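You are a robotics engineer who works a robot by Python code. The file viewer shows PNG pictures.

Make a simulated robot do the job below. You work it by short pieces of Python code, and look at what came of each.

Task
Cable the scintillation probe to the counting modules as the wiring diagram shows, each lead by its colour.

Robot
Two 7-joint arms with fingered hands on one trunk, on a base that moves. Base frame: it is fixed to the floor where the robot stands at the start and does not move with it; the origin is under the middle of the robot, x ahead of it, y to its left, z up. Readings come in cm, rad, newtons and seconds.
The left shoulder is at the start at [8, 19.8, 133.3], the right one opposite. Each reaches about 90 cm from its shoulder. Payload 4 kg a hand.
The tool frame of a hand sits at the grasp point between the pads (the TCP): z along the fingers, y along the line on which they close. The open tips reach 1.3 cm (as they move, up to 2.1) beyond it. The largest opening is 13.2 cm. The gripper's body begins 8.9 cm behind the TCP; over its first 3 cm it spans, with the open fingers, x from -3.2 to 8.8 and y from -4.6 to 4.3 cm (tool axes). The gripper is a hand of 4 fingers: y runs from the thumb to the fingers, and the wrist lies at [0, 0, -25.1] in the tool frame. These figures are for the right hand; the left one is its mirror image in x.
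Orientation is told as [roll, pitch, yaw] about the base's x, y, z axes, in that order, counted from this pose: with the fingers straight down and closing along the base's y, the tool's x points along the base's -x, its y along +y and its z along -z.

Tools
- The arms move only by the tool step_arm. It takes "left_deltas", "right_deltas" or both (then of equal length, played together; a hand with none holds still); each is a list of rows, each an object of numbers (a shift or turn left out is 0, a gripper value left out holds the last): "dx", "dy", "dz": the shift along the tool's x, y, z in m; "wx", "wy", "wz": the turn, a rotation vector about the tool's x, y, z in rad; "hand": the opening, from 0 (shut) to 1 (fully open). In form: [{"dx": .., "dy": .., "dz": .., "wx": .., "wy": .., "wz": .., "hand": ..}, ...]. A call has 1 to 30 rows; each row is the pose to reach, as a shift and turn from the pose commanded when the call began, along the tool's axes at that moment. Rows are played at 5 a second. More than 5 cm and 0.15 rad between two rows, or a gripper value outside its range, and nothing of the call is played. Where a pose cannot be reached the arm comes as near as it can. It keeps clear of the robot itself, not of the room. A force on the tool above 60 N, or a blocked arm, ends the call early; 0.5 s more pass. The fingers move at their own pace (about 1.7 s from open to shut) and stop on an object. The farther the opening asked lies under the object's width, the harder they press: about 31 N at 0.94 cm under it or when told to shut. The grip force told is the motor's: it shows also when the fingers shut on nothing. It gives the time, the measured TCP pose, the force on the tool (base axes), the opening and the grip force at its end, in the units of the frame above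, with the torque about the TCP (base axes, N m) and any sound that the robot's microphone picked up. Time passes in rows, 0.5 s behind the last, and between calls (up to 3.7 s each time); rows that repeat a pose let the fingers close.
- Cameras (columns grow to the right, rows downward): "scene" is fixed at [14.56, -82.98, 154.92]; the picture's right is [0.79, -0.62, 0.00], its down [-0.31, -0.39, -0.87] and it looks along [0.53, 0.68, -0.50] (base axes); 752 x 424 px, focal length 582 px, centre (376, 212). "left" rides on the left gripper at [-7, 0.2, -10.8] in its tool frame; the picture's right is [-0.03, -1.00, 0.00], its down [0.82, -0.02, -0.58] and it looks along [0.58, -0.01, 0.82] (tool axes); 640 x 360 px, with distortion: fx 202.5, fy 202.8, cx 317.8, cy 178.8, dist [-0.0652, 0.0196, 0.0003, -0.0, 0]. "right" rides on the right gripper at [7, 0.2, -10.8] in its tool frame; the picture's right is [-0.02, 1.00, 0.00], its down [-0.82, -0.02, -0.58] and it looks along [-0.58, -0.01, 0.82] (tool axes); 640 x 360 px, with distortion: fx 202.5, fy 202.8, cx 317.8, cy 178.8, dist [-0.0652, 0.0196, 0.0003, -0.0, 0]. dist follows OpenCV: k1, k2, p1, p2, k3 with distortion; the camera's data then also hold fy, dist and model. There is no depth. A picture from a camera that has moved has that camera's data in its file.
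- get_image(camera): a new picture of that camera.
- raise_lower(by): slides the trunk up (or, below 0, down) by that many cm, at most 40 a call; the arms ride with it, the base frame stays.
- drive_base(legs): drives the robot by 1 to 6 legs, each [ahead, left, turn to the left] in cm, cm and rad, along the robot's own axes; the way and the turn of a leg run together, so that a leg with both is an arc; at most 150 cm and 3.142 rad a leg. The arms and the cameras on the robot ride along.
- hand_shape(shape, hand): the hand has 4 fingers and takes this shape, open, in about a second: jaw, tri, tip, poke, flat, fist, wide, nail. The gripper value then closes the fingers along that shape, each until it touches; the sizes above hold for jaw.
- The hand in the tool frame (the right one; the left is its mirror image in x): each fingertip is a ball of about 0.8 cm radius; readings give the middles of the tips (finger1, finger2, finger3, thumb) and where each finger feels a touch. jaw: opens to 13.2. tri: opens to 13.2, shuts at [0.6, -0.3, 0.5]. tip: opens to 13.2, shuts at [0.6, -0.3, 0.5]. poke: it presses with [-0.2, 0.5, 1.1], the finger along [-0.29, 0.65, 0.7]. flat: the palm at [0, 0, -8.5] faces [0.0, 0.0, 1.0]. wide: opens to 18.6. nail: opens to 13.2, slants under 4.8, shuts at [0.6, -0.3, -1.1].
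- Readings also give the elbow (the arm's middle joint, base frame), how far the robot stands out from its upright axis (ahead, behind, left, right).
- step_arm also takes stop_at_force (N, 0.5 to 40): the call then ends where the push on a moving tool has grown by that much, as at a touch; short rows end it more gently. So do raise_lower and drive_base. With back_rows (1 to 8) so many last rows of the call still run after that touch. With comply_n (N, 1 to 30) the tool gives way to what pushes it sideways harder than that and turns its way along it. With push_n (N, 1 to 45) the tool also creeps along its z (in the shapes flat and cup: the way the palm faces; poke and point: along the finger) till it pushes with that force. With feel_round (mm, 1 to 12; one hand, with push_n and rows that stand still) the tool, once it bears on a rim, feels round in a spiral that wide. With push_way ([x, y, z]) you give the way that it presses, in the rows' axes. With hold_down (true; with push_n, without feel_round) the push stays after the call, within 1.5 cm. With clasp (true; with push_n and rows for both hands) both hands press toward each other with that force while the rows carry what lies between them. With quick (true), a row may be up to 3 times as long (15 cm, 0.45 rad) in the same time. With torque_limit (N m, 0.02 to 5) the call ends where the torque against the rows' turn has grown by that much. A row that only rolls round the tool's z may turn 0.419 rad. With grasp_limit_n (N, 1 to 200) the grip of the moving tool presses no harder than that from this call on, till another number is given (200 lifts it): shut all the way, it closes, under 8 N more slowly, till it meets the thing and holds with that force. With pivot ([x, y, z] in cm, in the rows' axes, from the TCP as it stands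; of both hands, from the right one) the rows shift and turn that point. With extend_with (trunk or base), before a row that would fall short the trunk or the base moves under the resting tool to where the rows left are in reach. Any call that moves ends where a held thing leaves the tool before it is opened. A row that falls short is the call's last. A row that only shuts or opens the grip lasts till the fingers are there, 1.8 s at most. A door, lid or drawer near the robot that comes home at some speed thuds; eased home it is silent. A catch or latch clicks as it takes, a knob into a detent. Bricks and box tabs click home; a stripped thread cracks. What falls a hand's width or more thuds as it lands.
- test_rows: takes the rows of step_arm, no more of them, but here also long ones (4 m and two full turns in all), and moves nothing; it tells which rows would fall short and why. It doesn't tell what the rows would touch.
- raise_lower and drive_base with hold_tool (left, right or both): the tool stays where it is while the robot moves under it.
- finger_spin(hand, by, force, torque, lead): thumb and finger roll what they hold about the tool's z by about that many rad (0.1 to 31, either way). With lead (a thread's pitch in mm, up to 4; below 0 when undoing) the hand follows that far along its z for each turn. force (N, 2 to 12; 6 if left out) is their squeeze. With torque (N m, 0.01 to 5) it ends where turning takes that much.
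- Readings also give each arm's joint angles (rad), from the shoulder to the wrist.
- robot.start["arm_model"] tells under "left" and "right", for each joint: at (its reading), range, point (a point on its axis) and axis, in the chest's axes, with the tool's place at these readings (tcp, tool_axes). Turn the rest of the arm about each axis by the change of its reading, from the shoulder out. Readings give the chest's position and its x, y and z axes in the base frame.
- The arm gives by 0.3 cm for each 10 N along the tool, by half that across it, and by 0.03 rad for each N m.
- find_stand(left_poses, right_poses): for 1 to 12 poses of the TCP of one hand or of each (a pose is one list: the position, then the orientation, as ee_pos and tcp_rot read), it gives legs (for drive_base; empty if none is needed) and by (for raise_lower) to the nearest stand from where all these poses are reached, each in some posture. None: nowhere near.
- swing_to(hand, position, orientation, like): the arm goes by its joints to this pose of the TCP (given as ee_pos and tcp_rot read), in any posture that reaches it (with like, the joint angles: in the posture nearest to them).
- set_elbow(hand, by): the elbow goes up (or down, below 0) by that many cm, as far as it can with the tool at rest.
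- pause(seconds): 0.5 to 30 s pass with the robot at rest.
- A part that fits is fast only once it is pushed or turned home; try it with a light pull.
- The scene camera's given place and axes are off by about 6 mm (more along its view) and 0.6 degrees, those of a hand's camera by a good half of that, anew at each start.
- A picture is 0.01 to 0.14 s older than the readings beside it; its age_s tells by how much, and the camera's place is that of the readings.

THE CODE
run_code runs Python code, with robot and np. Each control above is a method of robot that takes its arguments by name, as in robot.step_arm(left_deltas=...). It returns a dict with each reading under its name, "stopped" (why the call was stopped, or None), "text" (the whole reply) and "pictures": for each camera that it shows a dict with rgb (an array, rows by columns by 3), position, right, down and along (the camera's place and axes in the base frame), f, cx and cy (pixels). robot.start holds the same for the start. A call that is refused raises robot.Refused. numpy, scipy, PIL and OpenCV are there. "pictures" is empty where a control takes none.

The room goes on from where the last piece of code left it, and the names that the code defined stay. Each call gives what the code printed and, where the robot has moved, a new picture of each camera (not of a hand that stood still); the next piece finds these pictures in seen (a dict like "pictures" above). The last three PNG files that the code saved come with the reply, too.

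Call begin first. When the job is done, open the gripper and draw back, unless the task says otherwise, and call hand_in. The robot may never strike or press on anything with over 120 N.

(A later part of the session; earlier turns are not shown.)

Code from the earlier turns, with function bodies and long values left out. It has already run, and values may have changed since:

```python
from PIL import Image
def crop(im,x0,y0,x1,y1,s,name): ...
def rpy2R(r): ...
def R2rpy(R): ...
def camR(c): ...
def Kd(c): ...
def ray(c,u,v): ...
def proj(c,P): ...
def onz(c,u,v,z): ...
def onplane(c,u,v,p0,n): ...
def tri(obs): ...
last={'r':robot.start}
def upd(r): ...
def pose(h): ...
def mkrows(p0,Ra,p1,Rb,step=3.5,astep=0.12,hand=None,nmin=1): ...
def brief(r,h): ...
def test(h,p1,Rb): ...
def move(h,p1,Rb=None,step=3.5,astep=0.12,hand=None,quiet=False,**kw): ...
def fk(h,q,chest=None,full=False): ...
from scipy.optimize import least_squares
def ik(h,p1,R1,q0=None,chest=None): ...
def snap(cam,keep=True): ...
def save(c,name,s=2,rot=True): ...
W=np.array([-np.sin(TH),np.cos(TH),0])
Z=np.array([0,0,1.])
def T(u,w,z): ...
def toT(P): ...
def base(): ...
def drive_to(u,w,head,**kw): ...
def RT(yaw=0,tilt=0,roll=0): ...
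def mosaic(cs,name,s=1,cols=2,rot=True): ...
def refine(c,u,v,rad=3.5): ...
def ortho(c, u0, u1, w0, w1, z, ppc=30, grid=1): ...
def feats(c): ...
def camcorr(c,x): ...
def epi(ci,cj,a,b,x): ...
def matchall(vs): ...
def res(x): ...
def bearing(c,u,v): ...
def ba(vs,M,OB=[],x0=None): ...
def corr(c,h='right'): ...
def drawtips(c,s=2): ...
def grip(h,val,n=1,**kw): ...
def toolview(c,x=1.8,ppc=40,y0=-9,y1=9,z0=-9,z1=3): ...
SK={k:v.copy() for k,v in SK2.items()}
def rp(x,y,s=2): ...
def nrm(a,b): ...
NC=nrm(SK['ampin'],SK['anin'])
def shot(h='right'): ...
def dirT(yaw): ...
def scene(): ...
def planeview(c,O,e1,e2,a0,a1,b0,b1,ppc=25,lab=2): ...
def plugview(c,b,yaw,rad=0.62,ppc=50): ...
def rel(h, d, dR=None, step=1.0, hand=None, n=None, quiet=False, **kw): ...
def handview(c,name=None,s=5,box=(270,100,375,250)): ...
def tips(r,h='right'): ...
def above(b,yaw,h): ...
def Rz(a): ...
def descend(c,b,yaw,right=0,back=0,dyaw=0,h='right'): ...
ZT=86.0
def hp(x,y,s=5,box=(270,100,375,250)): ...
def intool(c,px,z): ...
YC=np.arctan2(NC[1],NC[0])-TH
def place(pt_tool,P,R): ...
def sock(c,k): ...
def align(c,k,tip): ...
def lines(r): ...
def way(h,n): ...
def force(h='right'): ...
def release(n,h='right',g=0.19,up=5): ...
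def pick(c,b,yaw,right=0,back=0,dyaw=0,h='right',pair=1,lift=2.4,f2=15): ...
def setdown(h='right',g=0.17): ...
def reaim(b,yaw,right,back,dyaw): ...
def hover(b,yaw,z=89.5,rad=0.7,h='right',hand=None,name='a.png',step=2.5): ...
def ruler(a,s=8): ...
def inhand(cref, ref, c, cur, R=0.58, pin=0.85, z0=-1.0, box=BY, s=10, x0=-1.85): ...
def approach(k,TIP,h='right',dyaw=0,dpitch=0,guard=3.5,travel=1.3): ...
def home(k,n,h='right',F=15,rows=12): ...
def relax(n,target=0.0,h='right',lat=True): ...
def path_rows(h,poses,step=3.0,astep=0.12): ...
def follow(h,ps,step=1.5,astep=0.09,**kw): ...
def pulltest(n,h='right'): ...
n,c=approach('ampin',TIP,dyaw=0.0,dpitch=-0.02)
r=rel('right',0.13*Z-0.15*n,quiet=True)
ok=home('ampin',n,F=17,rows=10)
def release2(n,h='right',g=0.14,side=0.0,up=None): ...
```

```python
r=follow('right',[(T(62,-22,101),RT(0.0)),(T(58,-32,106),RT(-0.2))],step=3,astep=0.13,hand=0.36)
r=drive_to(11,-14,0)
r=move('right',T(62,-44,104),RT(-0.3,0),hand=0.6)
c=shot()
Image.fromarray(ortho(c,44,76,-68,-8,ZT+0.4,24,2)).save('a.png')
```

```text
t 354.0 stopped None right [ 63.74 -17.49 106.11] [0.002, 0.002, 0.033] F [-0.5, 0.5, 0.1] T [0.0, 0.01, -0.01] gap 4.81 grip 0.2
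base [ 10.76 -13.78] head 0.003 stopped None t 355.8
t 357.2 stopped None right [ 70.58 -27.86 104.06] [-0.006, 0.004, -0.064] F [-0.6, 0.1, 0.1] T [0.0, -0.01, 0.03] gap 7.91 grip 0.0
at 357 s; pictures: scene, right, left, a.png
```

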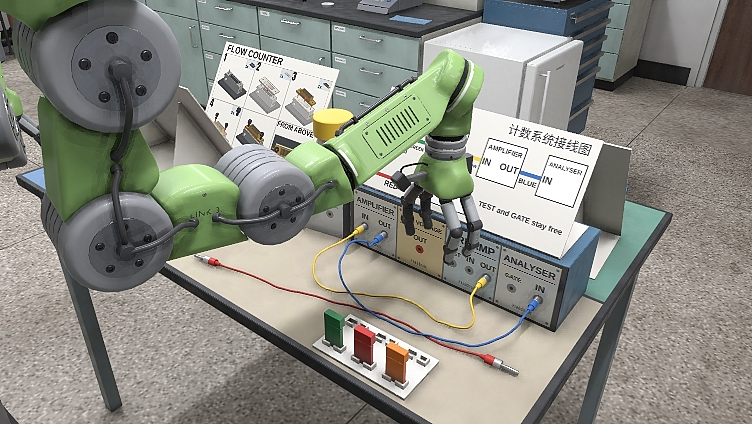

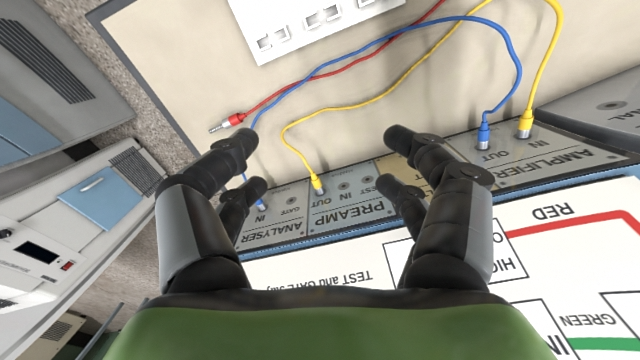

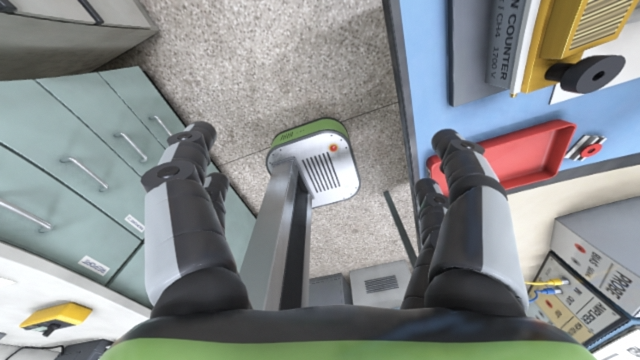

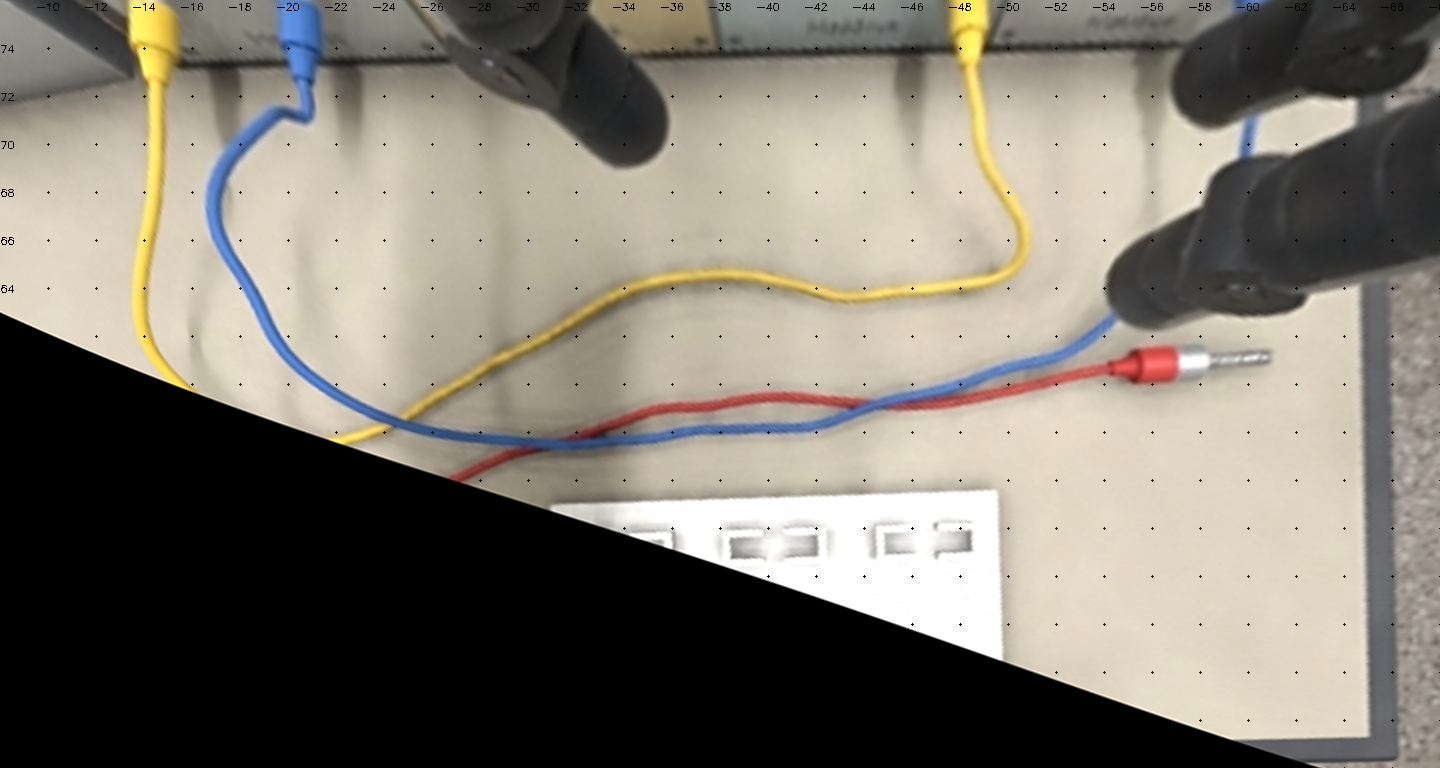

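```python
b=(61.05,-59.6);yaw=-1.53
r=follow('right',[(T(b[0]-1,b[1],99)+1.8*dirT(yaw),RT(yaw,0))],step=3,astep=0.13,hand=0.13)
r=move('right',T(b[0],b[1],89.5)+1.8*dirT(yaw),RT(yaw,0),step=2)
c=shot()
Image.fromarray(plugview(c,b,yaw,0.8)).save('a.png'); print(r['right_joint angles'])
```

```text
t 360.2 stopped None right [ 72.69 -45.7   99.03] [0.005, -0.002, -1.297] F [0.2, 0.2, 0.9] T [0.01, 0.01, 0.0] gap 1.65 grip 0.1
t 361.7 stopped None right [ 73.84 -45.48  89.53] [-0.007, 0.004, -1.296] F [-0.2, 0.2, 0.1] T [0.03, -0.02, -0.01] gap 1.65 grip 0.0
[0.581, 0.215, 0.873, 0.457, 0.602, -1.881, -0.019]
at 362 s; pictures: scene, right, a.png
```

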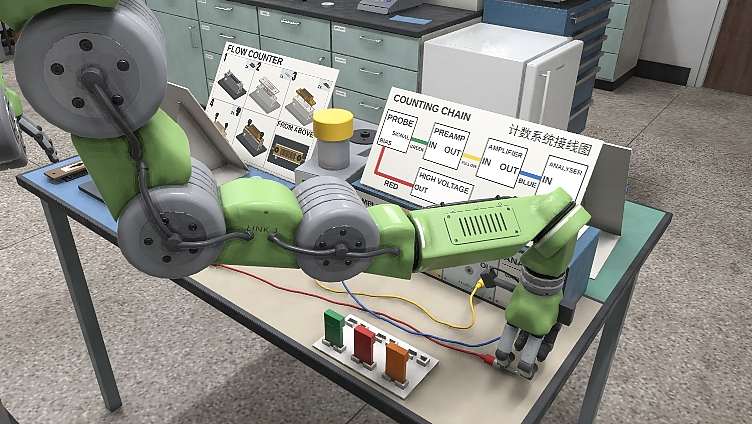

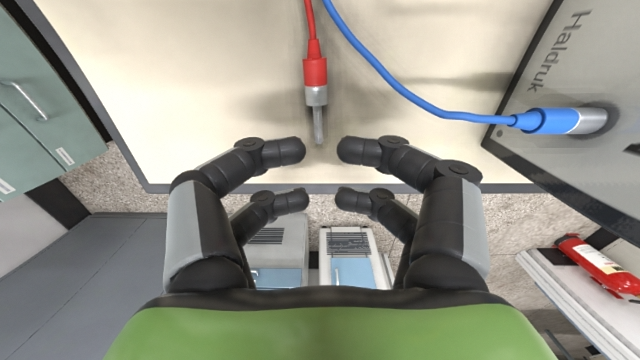

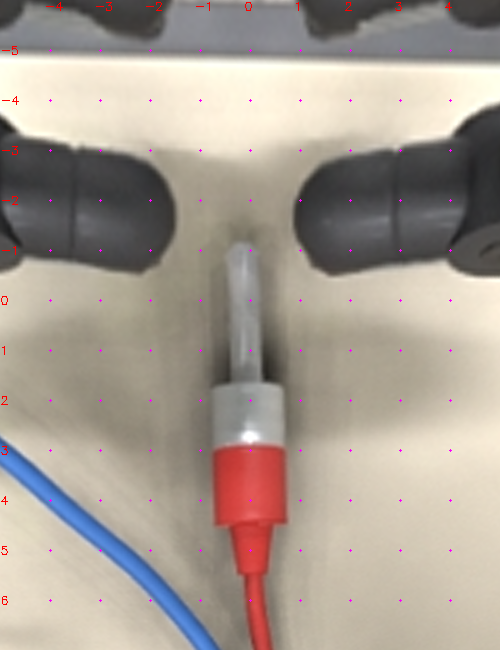

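```python
_,c=pick(c,b,yaw,-0.1,0.5,0.02,pair=-1,f2=10,lift=0.8)
Image.open('a.png').save('b.png')
b=(54.0,-60.0);yaw=-1.8
r=move('right',T(b[0],b[1],86.5)+1.8*dirT(yaw),RT(yaw,0),step=0.8); tips(r)
setdown(g=0.19)
b=toT(T(b[0],b[1],0)-3.2*dirT(yaw))[:2]
r=rel('right',2*Z,quiet=True)
c=hover(b,yaw,rad=0.8)
```

```text
down 85.77
gap 1.65 grip 0.0 tips [[1.8, 1.71, -1.05], [-1.81, 1.56, -1.1], [-1.8, -1.64, -1.13], [1.93, -1.6, -1.04]] touch [None, [-1.76, 1.62, -0.29], None, None] F [-0.3, -0.1, 0.3]
shut 85.73
gap 0.12 grip 5.1 tips [[1.8, 0.73, -1.03], [-1.76, 0.59, -1.22], [-1.81, -0.55, -1.22], [1.89, -0.91, -1.06]] touch [[1.74, 0.37, -0.91], None, None, [1.74, -0.42, -0.91]] F [-0.8, 0.1, 3.8]
gap 0.06 grip 5.2 tips [[1.83, 0.87, -1.07], [-1.76, 0.59, -1.22], [-1.81, -0.55, -1.22], [1.79, -0.99, -1.09]] touch [[1.77, 0.34, -1.08], None, None, [1.92, -0.36, -1.07]] F [-0.3, 0.7, -1.0]
gap 0.02 grip 9.8 tips [[1.86, 0.87, -1.06], [-1.76, 0.59, -1.22], [-1.81, -0.55, -1.22], [1.9, -0.98, -1.08]] touch [[1.75, 0.3, -0.96], None, None, [1.87, -0.41, -1.02]] F [1.1, -0.5, 0.1]
t 370.3 stopped None right [ 66.65 -47.59  86.49] [0.003, 0.005, -1.565] F [0.1, 1.1, 0.6] T [0.01, 0.01, 0.0] gap 0.02 grip 9.5
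   > right_touch: [[1.81, 0.27, -1.05], -, -, [1.93, -0.38, -0.97]]
gap 0.02 grip 9.5 tips [[1.86, 0.87, -1.06], [-1.76, 0.59, -1.22], [-1.81, -0.55, -1.22], [1.9, -0.98, -1.08]] touch [[1.81, 0.27, -1.05], None, None, [1.93, -0.38, -0.97]] F [0.1, 1.1, 0.6]
down 85.71
gap 0.03 grip 9.6 tips [[1.86, 0.87, -1.06], [-1.76, 0.59, -1.22], [-1.81, -0.55, -1.22], [1.9, -0.98, -1.08]] touch [[1.75, 0.16, -1.07], None, None, [1.93, -0.39, -1.02]] F [-0.1, -0.6, 0.9]
gap 2.58 grip 0.0 tips [[1.87, 1.96, -1.1], [-1.74, 1.99, -1.13], [-1.78, -2.05, -1.06], [1.82, -2.17, -1.11]] touch None F [0.3, 0.1, 0.5]
t 377.7 stopped None right [ 66.53 -40.71  89.56] [0.0, 0.001, -1.563] F [0.8, -0.4, 0.1] T [0.0, 0.0, 0.0] gap 2.56 grip 0.1
at 378 s; pictures: scene, right, b.png, a.png
```

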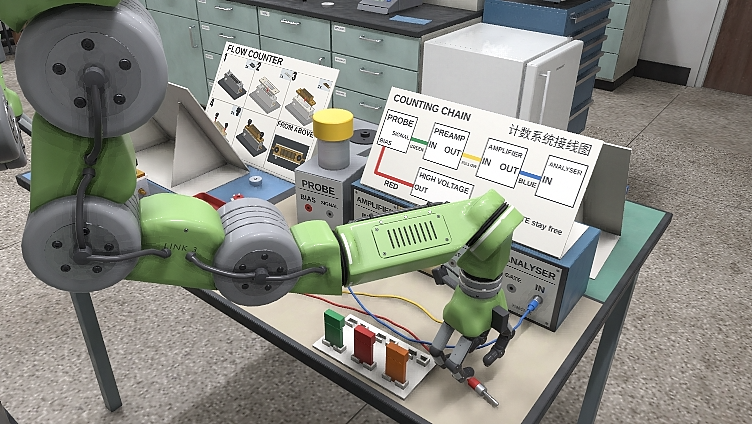

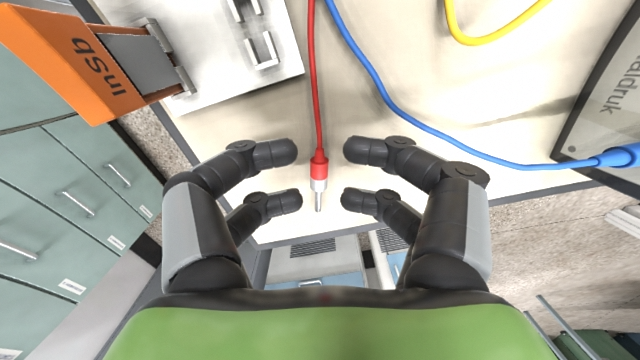

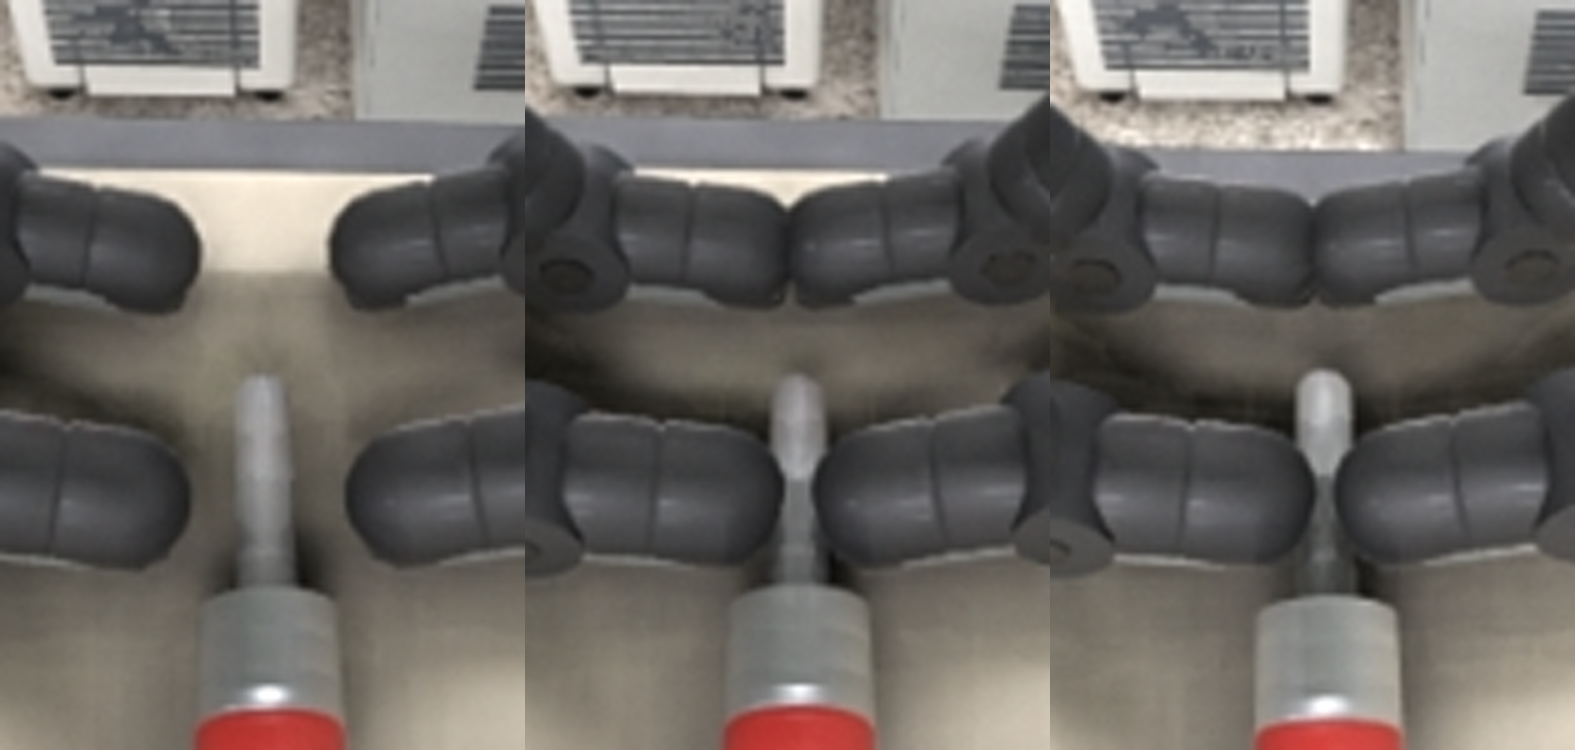

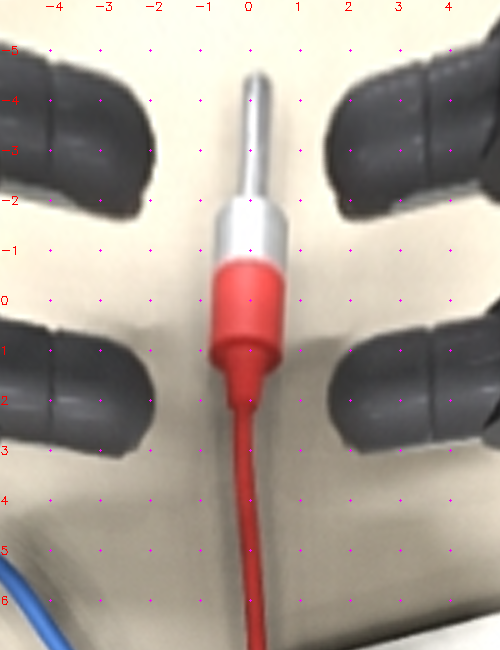

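```python
cA,c=pick(c,b,yaw,-0.06,0.55,-0.04,f2=15)
```

```text
down 85.77
gap 2.56 grip 0.1 tips [[1.87, 1.96, -1.1], [-1.74, 1.99, -1.13], [-1.78, -2.05, -1.06], [1.83, -2.16, -1.03]] touch [[2.18, 1.66, -0.25], None, None, [1.95, -1.77, -0.25]] F [-0.1, -1.5, 0.7]
shut 85.72
gap 0.6 grip 4.5 tips [[1.81, 0.61, -1.03], [-1.79, 1.47, -1.12], [-1.78, -1.54, -1.07], [1.78, -1.04, -1.06]] touch [[1.83, 0.62, -0.18], None, None, [2.13, -0.67, -0.21]] F [0.2, 0.3, 4.4]
gap 0.54 grip 4.7 tips [[1.81, 0.44, -1.14], [-1.78, 1.3, -1.08], [-1.72, -1.41, -1.13], [1.86, -1.0, -1.08]] touch [None, [-1.84, 0.68, -1.06], [-1.82, -0.77, -1.08], None] F [0.3, -0.1, -0.3]
gap 0.38 grip 14.4 tips [[1.81, 0.44, -1.14], [-1.77, 1.21, -1.26], [-1.76, -1.26, -1.15], [1.94, -0.92, -1.09]] touch [None, [-1.9, 0.75, -1.18], [-1.81, -0.83, -1.16], None] F [0.0, 0.3, -0.2]
at 384 s; pictures: scene, right, a.png
```

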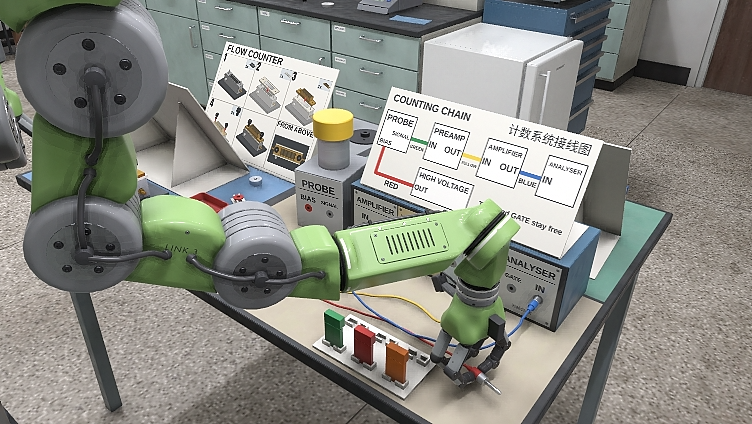

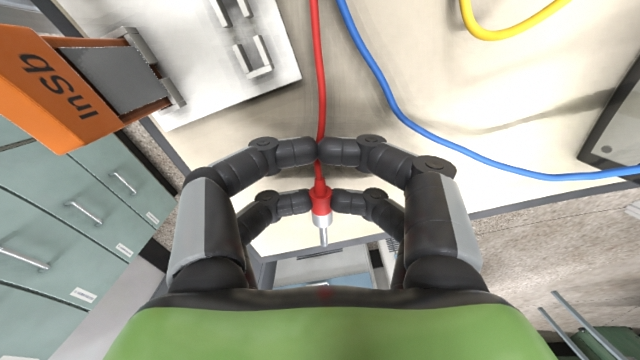

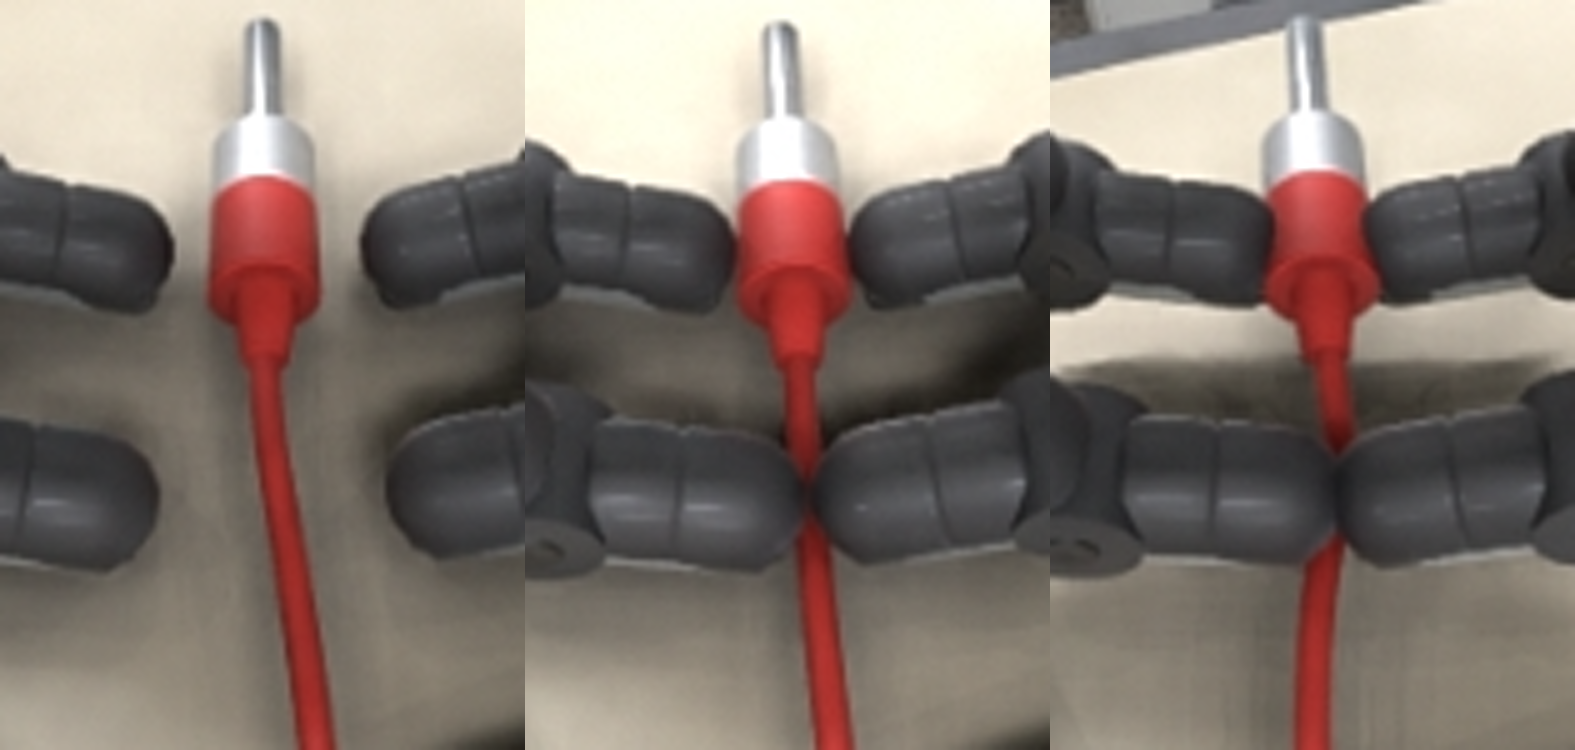

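```python
r=grip('right',0.0,2,grasp_limit_n=22)
PINR=np.array([-1.85,0,-1.15])
r=rel('right',5*Z,step=1.2,quiet=True)
ps=[(place(PINR,T(*p_),RT(y)),RT(y)) for p_,y in [((60,-53,96),-1.5),((64,-44,96),-0.9)]]
r=follow('right',ps); s1=scene()
ps=[(place(PINR,T(*p_),RT(y)),RT(y)) for p_,y in [((65.5,-36,94),-0.3)]]+[(place(PINR,SK['hv']-6.8*NC,RT(YC,0.02)),RT(YC,0.02))]
r=follow('right',ps); tips(r)
BR=(292,165,352,270)
c=shot(); Image.fromarray(np.hstack([handview(cA,None,10,BR),handview(c,None,10,BR)])).save('a.png'); save(s1,'b.png',1,False)
```

```text
t 390.4 stopped None right [ 71.07 -26.73  94.93] [-0.003, -0.001, -0.666] F [-0.6, 0.6, -0.9] T [0.0, -0.02, 0.0] gap 0.25 grip 21.9
   > right_touch: [-, [-1.92, 0.71, -1.19], [-1.81, -0.78, -1.24], -]
t 393.5 stopped None right [ 70.82 -16.76  90.23] [0.001, -0.014, 0.257] F [-0.4, -0.6, 0.0] T [-0.02, 0.0, -0.02] gap 0.25 grip 22.0
   > right_touch: [-, [-1.97, 0.71, -1.27], [-1.79, -0.78, -1.17], -]
gap 0.25 grip 22.0 tips [[1.78, 0.38, -1.16], [-1.79, 1.21, -1.16], [-1.76, -1.26, -1.15], [1.82, -0.81, -1.0]] touch [None, [-1.97, 0.71, -1.27], [-1.79, -0.78, -1.17], None] F [-0.4, -0.6, 0.0]
at 394 s; pictures: scene, right, a.png, b.png
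```

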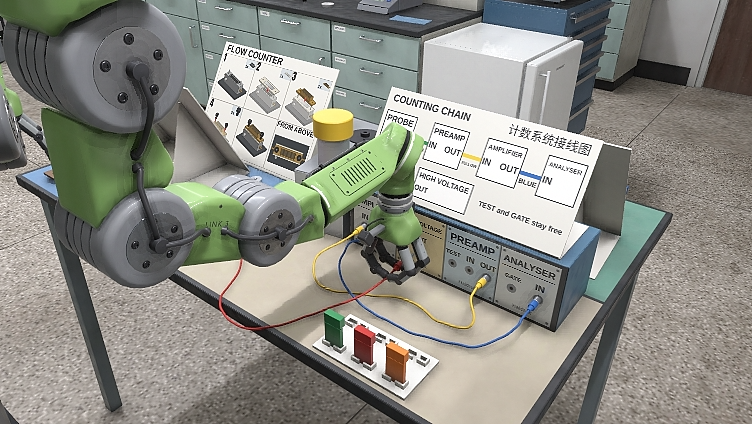

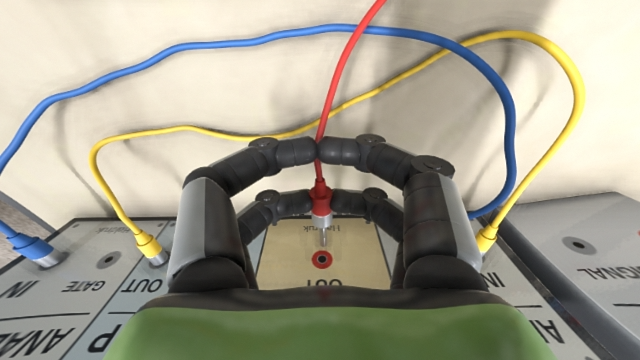

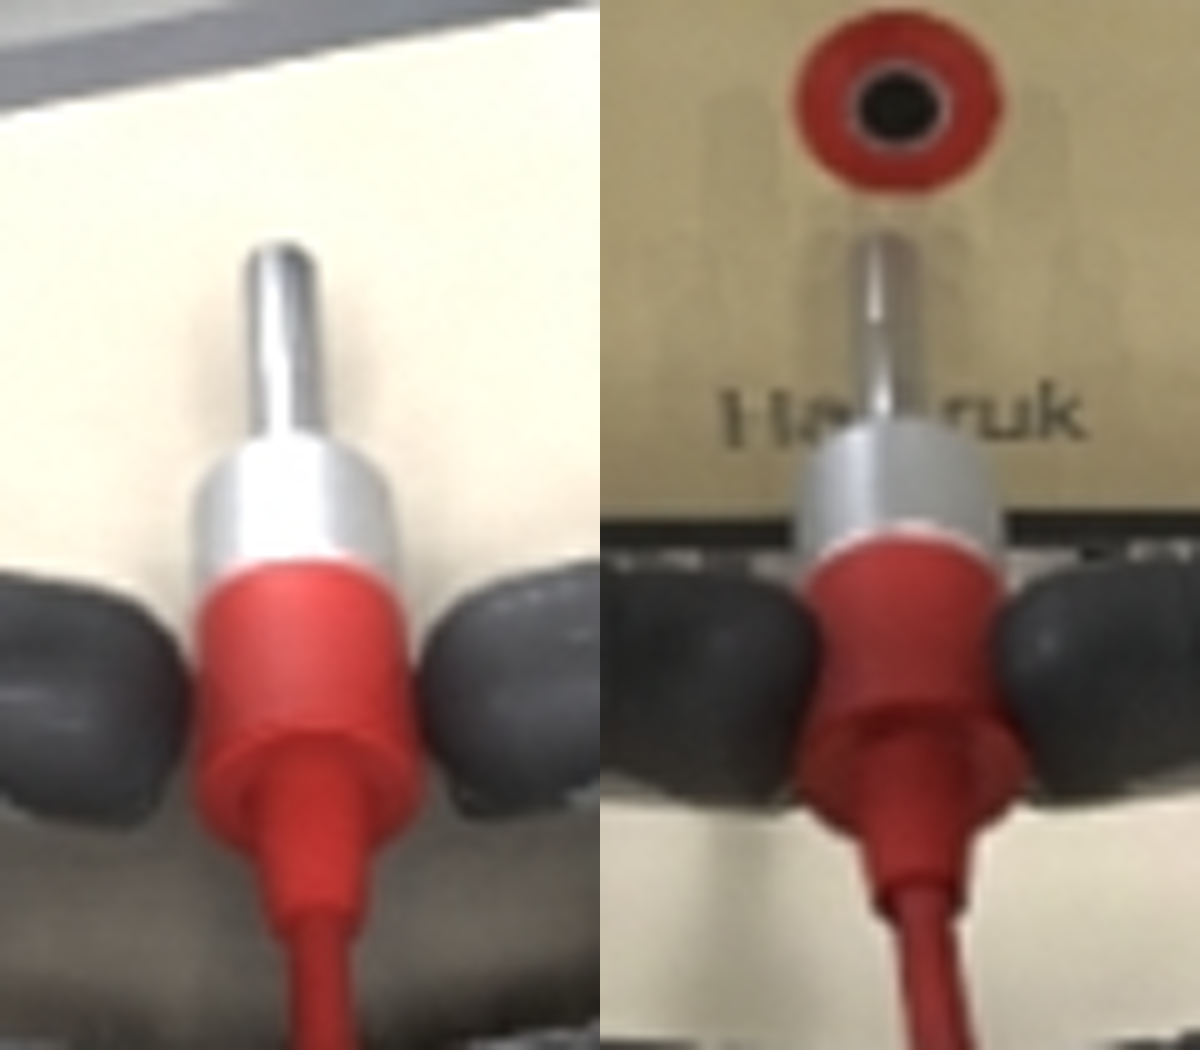

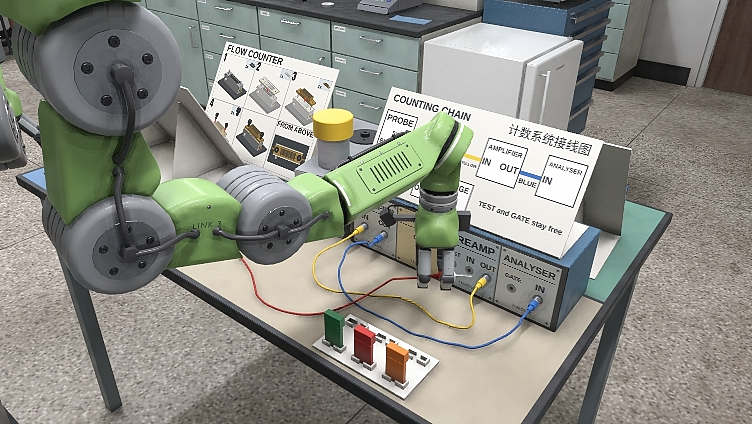

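```python
def inhand2(cref,ref,c,cur,rad,zr,z0,pin,box,s=10,x0=-1.85,iface=1):
    Pm=[intool(cref,hp(*q,s,box),zr-r_) for q,r_ in zip(ref,rad)]
    sx=np.array([p_[0] for p_ in Pm])
    def pts(x):
        ds,dl,y,yw=x; a=np.array([-np.cos(dl)*np.cos(yw),np.sin(yw),-np.sin(dl)]); up=np.array([np.sin(dl),0,-np.cos(dl)])
        O=np.array([x0,y,z0]); return [O+a*(x0-k+ds)+up*r_ for k,r_ in zip(sx,rad)],O+a*(x0-sx[iface]+ds+pin),a
    def f(x):
        P,_,_=pts(x); return (proj(c,np.array(P)@c['Rt'].T+c['tcp'])-np.array([hp(*q,s,box) for q in cur])).ravel()
    so=least_squares(f,np.zeros(4)); _,tip,a=pts(so.x)
    print('ref x',sx,'slip %.2f pitch(up) %.3f y %.2f yaw(left) %.3f'%tuple(so.x),'tip',tip,'res',so.fun)
    return tip,so.x[1],so.x[3]
ref=[(281,242),(291,432),(298,560),(308,732),(320,905)];cur=[(285,232),(297,415),(303,534),(313,703),(322,885)]
for z0 in (-1.05,-1.22): TIP,dl,yw=inhand2(cA,ref,c,cur,[0.28,0.72,0.72,0.72,0.3],-1.05,z0,2.8,BR)
d,n=align(c,'hv',TIP)
```

```text
ref x [-6.43 -3.72 -2.48 -1.02 -0.02] slip 0.19 pitch(up) -0.006 y -0.06 yaw(left) 0.028 tip [-6.7   0.07 -1.02] res [ 0.01  0.16  0.03  0.04 -0.08 -0.54 -0.03 -0.43  0.06  0.7 ]
ref x [-6.43 -3.72 -2.48 -1.02 -0.02] slip 0.03 pitch(up) -0.020 y -0.06 yaw(left) 0.027 tip [-6.54  0.07 -1.12] res [ 0.01  0.05  0.04  0.17 -0.07 -0.41 -0.03 -0.36  0.05  0.5 ]
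socket [ 73.77 -32.53  91.47] vs map [-0.    0.09  0.05] | tip->socket ahead 2.20 left -0.11 up -0.07 tcp diff [0.08 0.12 0.09]
at 394 s; pictures: none, as the robot has not moved
```

```python
BIAS=0.15
n,c=approach('hv',TIP,dyaw=-0.027,dpitch=0.005,travel=2.9); print('torque',toT(last['r']['right_wrist_torque']))
handview(c,'b.png',8,(282,165,362,285));
```

```text
socket [ 73.77 -32.53  91.47] vs map [-0.    0.09  0.05] | tip->socket ahead 2.20 left -0.11 up -0.07 tcp diff [0.08 0.12 0.09]
socket [ 73.77 -32.5   91.51] vs map [-0.    0.11  0.09] | tip->socket ahead 0.62 left 0.04 up -0.02 tcp diff [0.02 0.24 0.05]
  >> stopped in row 16 (right hand): the force on the tool changed by as much as was asked; the commanded pose now lies on the row's line, as far along as the tool got
gap 0.25 grip 21.8 tips [[1.78, 0.38, -1.16], [-1.79, 1.21, -1.16], [-1.76, -1.26, -1.15], [1.82, -0.81, -1.0]] touch [None, [-1.87, 0.66, -1.16], [-1.81, -0.8, -1.2], None] F [-0.2, -0.2, 0.0]
tip rel socket [0.77 0.04 0.19] depth 0.77
torque [ 0.    0.01 -0.03]
at 399 s; pictures: scene, right, a.png, b.png
```

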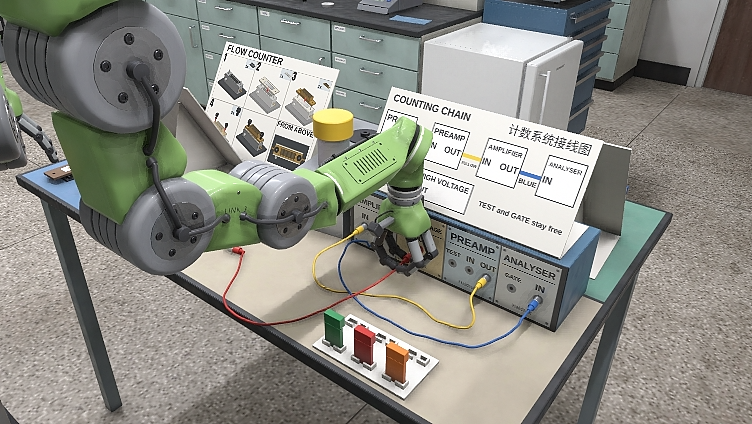

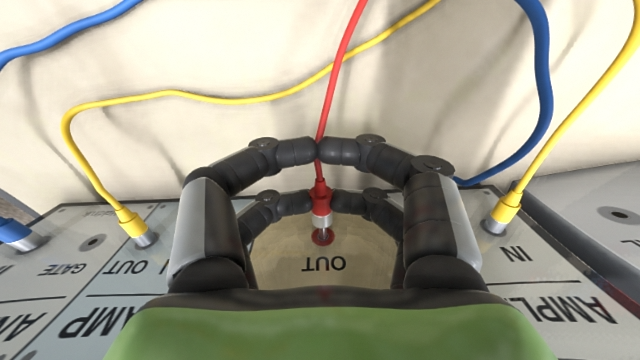

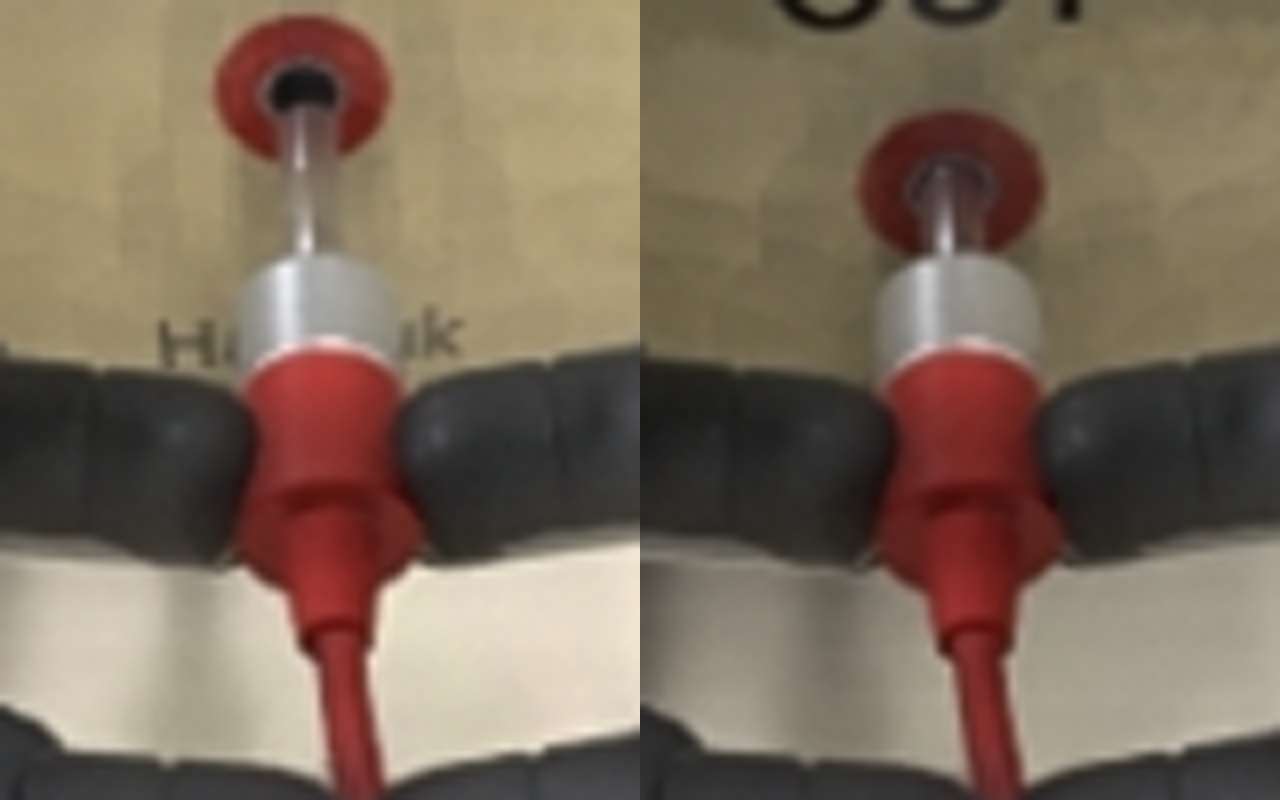

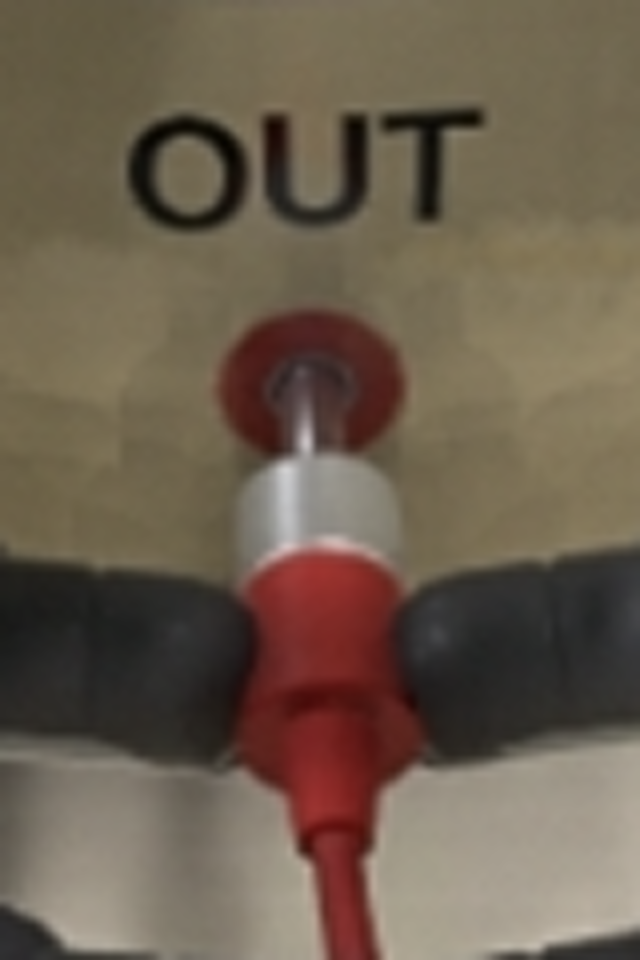

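```python
r=grip('right',0.0,1,grasp_limit_n=26)
ok=home('hv',n,F=15,rows=14); print(ok,'torque',toT(last['r']['right_wrist_torque']),toT(last['r']['right_contact_force']))
```

```text
gap 0.24 grip 25.9 tips [[1.78, 0.38, -1.16], [-1.89, 1.09, -1.22], [-1.75, -1.18, -1.25], [1.84, -0.88, -1.07]] touch [None, [-1.89, 0.73, -1.18], [-1.83, -0.79, -1.16], None] F [-9.0, -1.5, 0.3]
tip rel socket [2.33 0.1  0.09] depth 2.33
False torque [ 0.03 -0.09 -0.01] [-9.1   0.64  0.3 ]
at 402 s; pictures: scene, right, b.png
```

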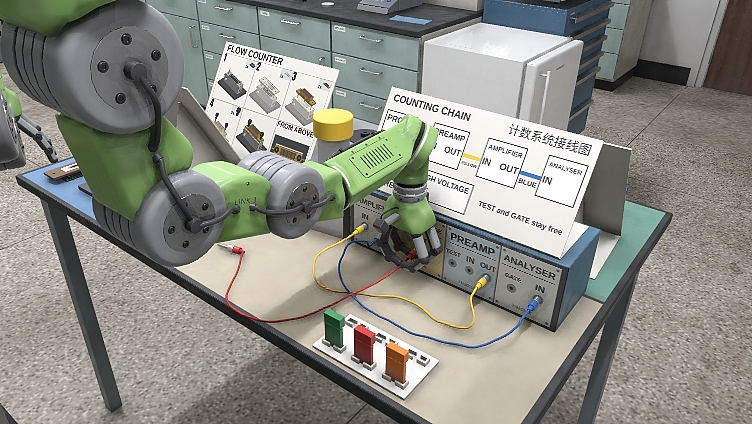

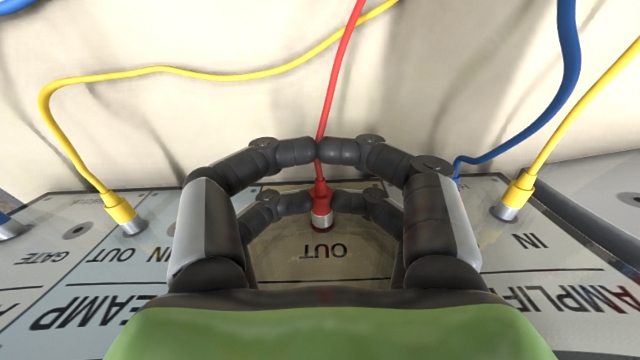

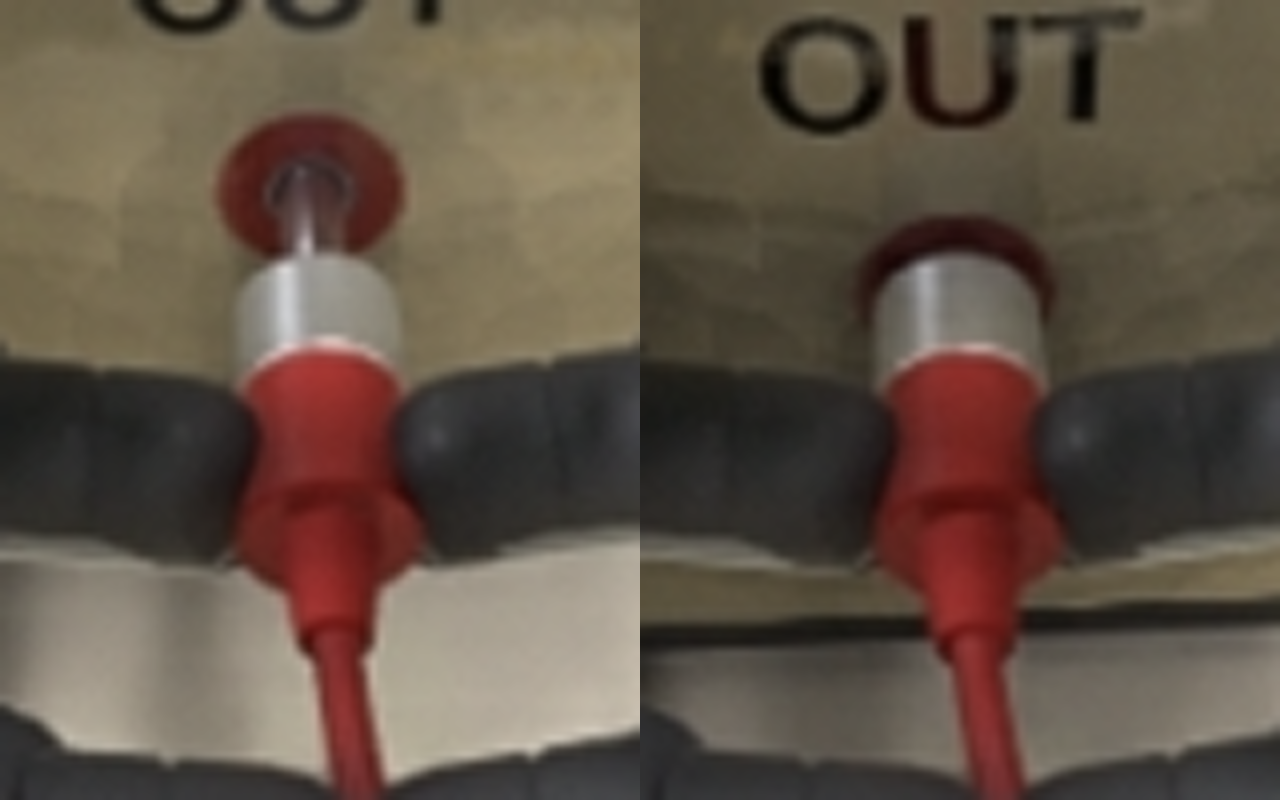

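```python
ok=home('hv',n,F=17,rows=12); print(ok,'torque',toT(last['r']['right_wrist_torque']),toT(last['r']['right_contact_force']))
```

```text
>> heard: snap
gap 0.24 grip 26.4 tips [[1.78, 0.38, -1.16], [-1.86, 1.19, -1.33], [-1.75, -1.18, -1.25], [1.84, -0.88, -1.07]] touch [None, [-1.92, 0.69, -1.22], [-1.86, -0.81, -1.18], None] F [-17.4, -4.9, 1.7]
tip rel socket [2.75 0.07 0.05] depth 2.75
True torque [-0.03 -0.28  0.01] [-18.06  -0.71   1.7 ]
at 405 s; pictures: scene, right, b.png
```

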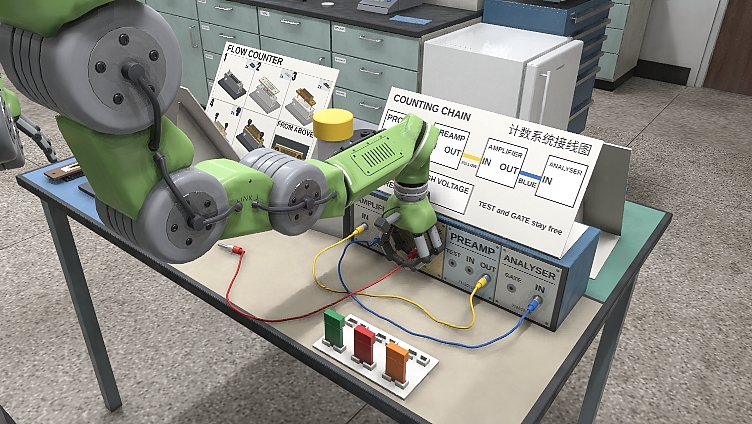

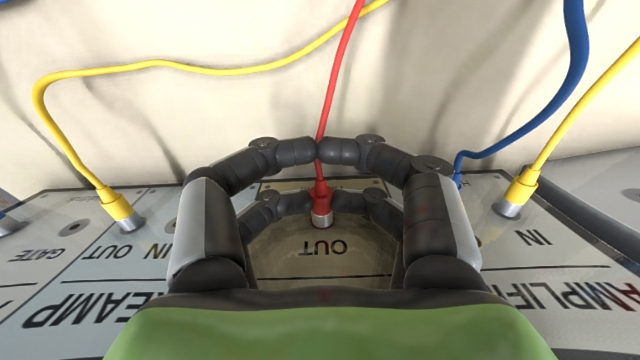

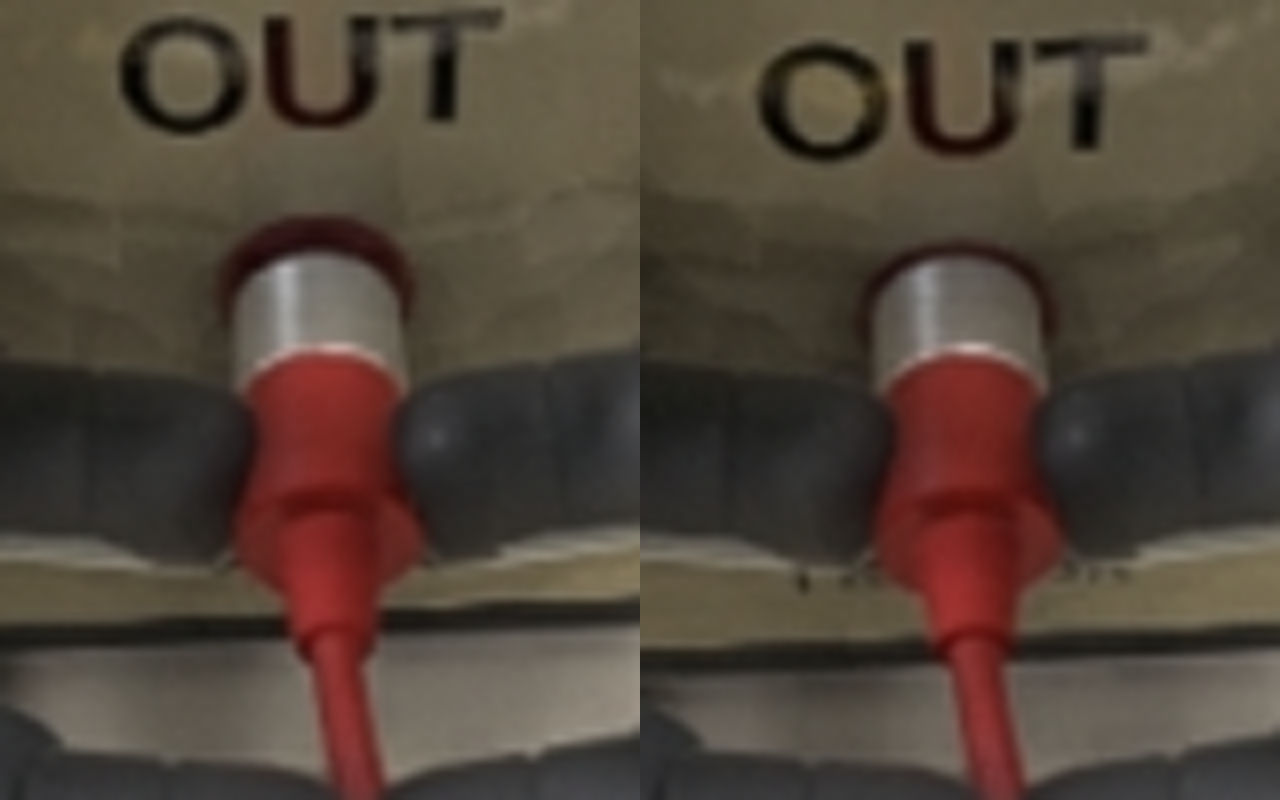

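```python
pulltest(n)
release2(n,g=0.2)
r=follow('right',[(T(60,-30,103),RT(0.3))],step=3,astep=0.13,hand=0.36)
r=drive_to(11,-4,0)
r=follow('right',[(T(54,-4,99),RT(1.4))],step=3,astep=0.13)
c=shot()
Image.fromarray(ortho(c,44,68,-18,12,ZT+0.8,40,1)).save('c.png')
```

```text
F [-17.53  -1.05   0.5 ]
  F [-9.71  1.09  0.2 ]
  F [-2.26  0.03  0.2 ]
  F [ 1.11 -1.4  -1.  ]
  F [-1.    0.55 -0.5 ]
  F [-0.89 -1.12 -1.3 ]
  F [ 5.26  0.08 -1.5 ]
  F [3.13 1.92 0.7 ]
  F [2.59 0.92 0.9 ]
  F [-1.67 -0.11 -0.6 ]
gap 2.74 grip 0.0 tips [[1.78, 2.07, -1.03], [-1.77, 2.14, -1.11], [-1.85, -2.13, -1.1], [1.91, -2.07, -1.16]] touch None F [-0.1, -0.1, -0.5]
gap 2.74 grip 0.1 tips [[1.78, 2.07, -1.03], [-1.77, 2.14, -1.11], [-1.85, -2.13, -1.1], [1.91, -2.07, -1.16]] touch None F [-0.6, 0.8, -0.4]
gap 2.74 grip 0.1 tips [[1.78, 2.07, -1.03], [-1.77, 2.14, -1.11], [-1.85, -2.13, -1.1], [1.91, -2.07, -1.16]] touch None F [0.3, 1.0, 0.0]
t 420.8 stopped None right [ 65.43 -15.05 103.08] [-0.004, 0.001, 0.536] F [0.4, -0.3, 0.0] T [0.01, -0.03, 0.02] gap 4.84 grip 0.0
base [11.45 -4.38] head 0.004 stopped None t 422.6
t 425.0 stopped None right [53.5   8.52 98.99] [-0.002, 0.004, 1.634] F [-0.1, -0.2, -0.3] T [-0.02, 0.01, -0.02] gap 4.84 grip 0.1
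at 425 s; pictures: scene, right, left, b.png, a.png, c.png
```

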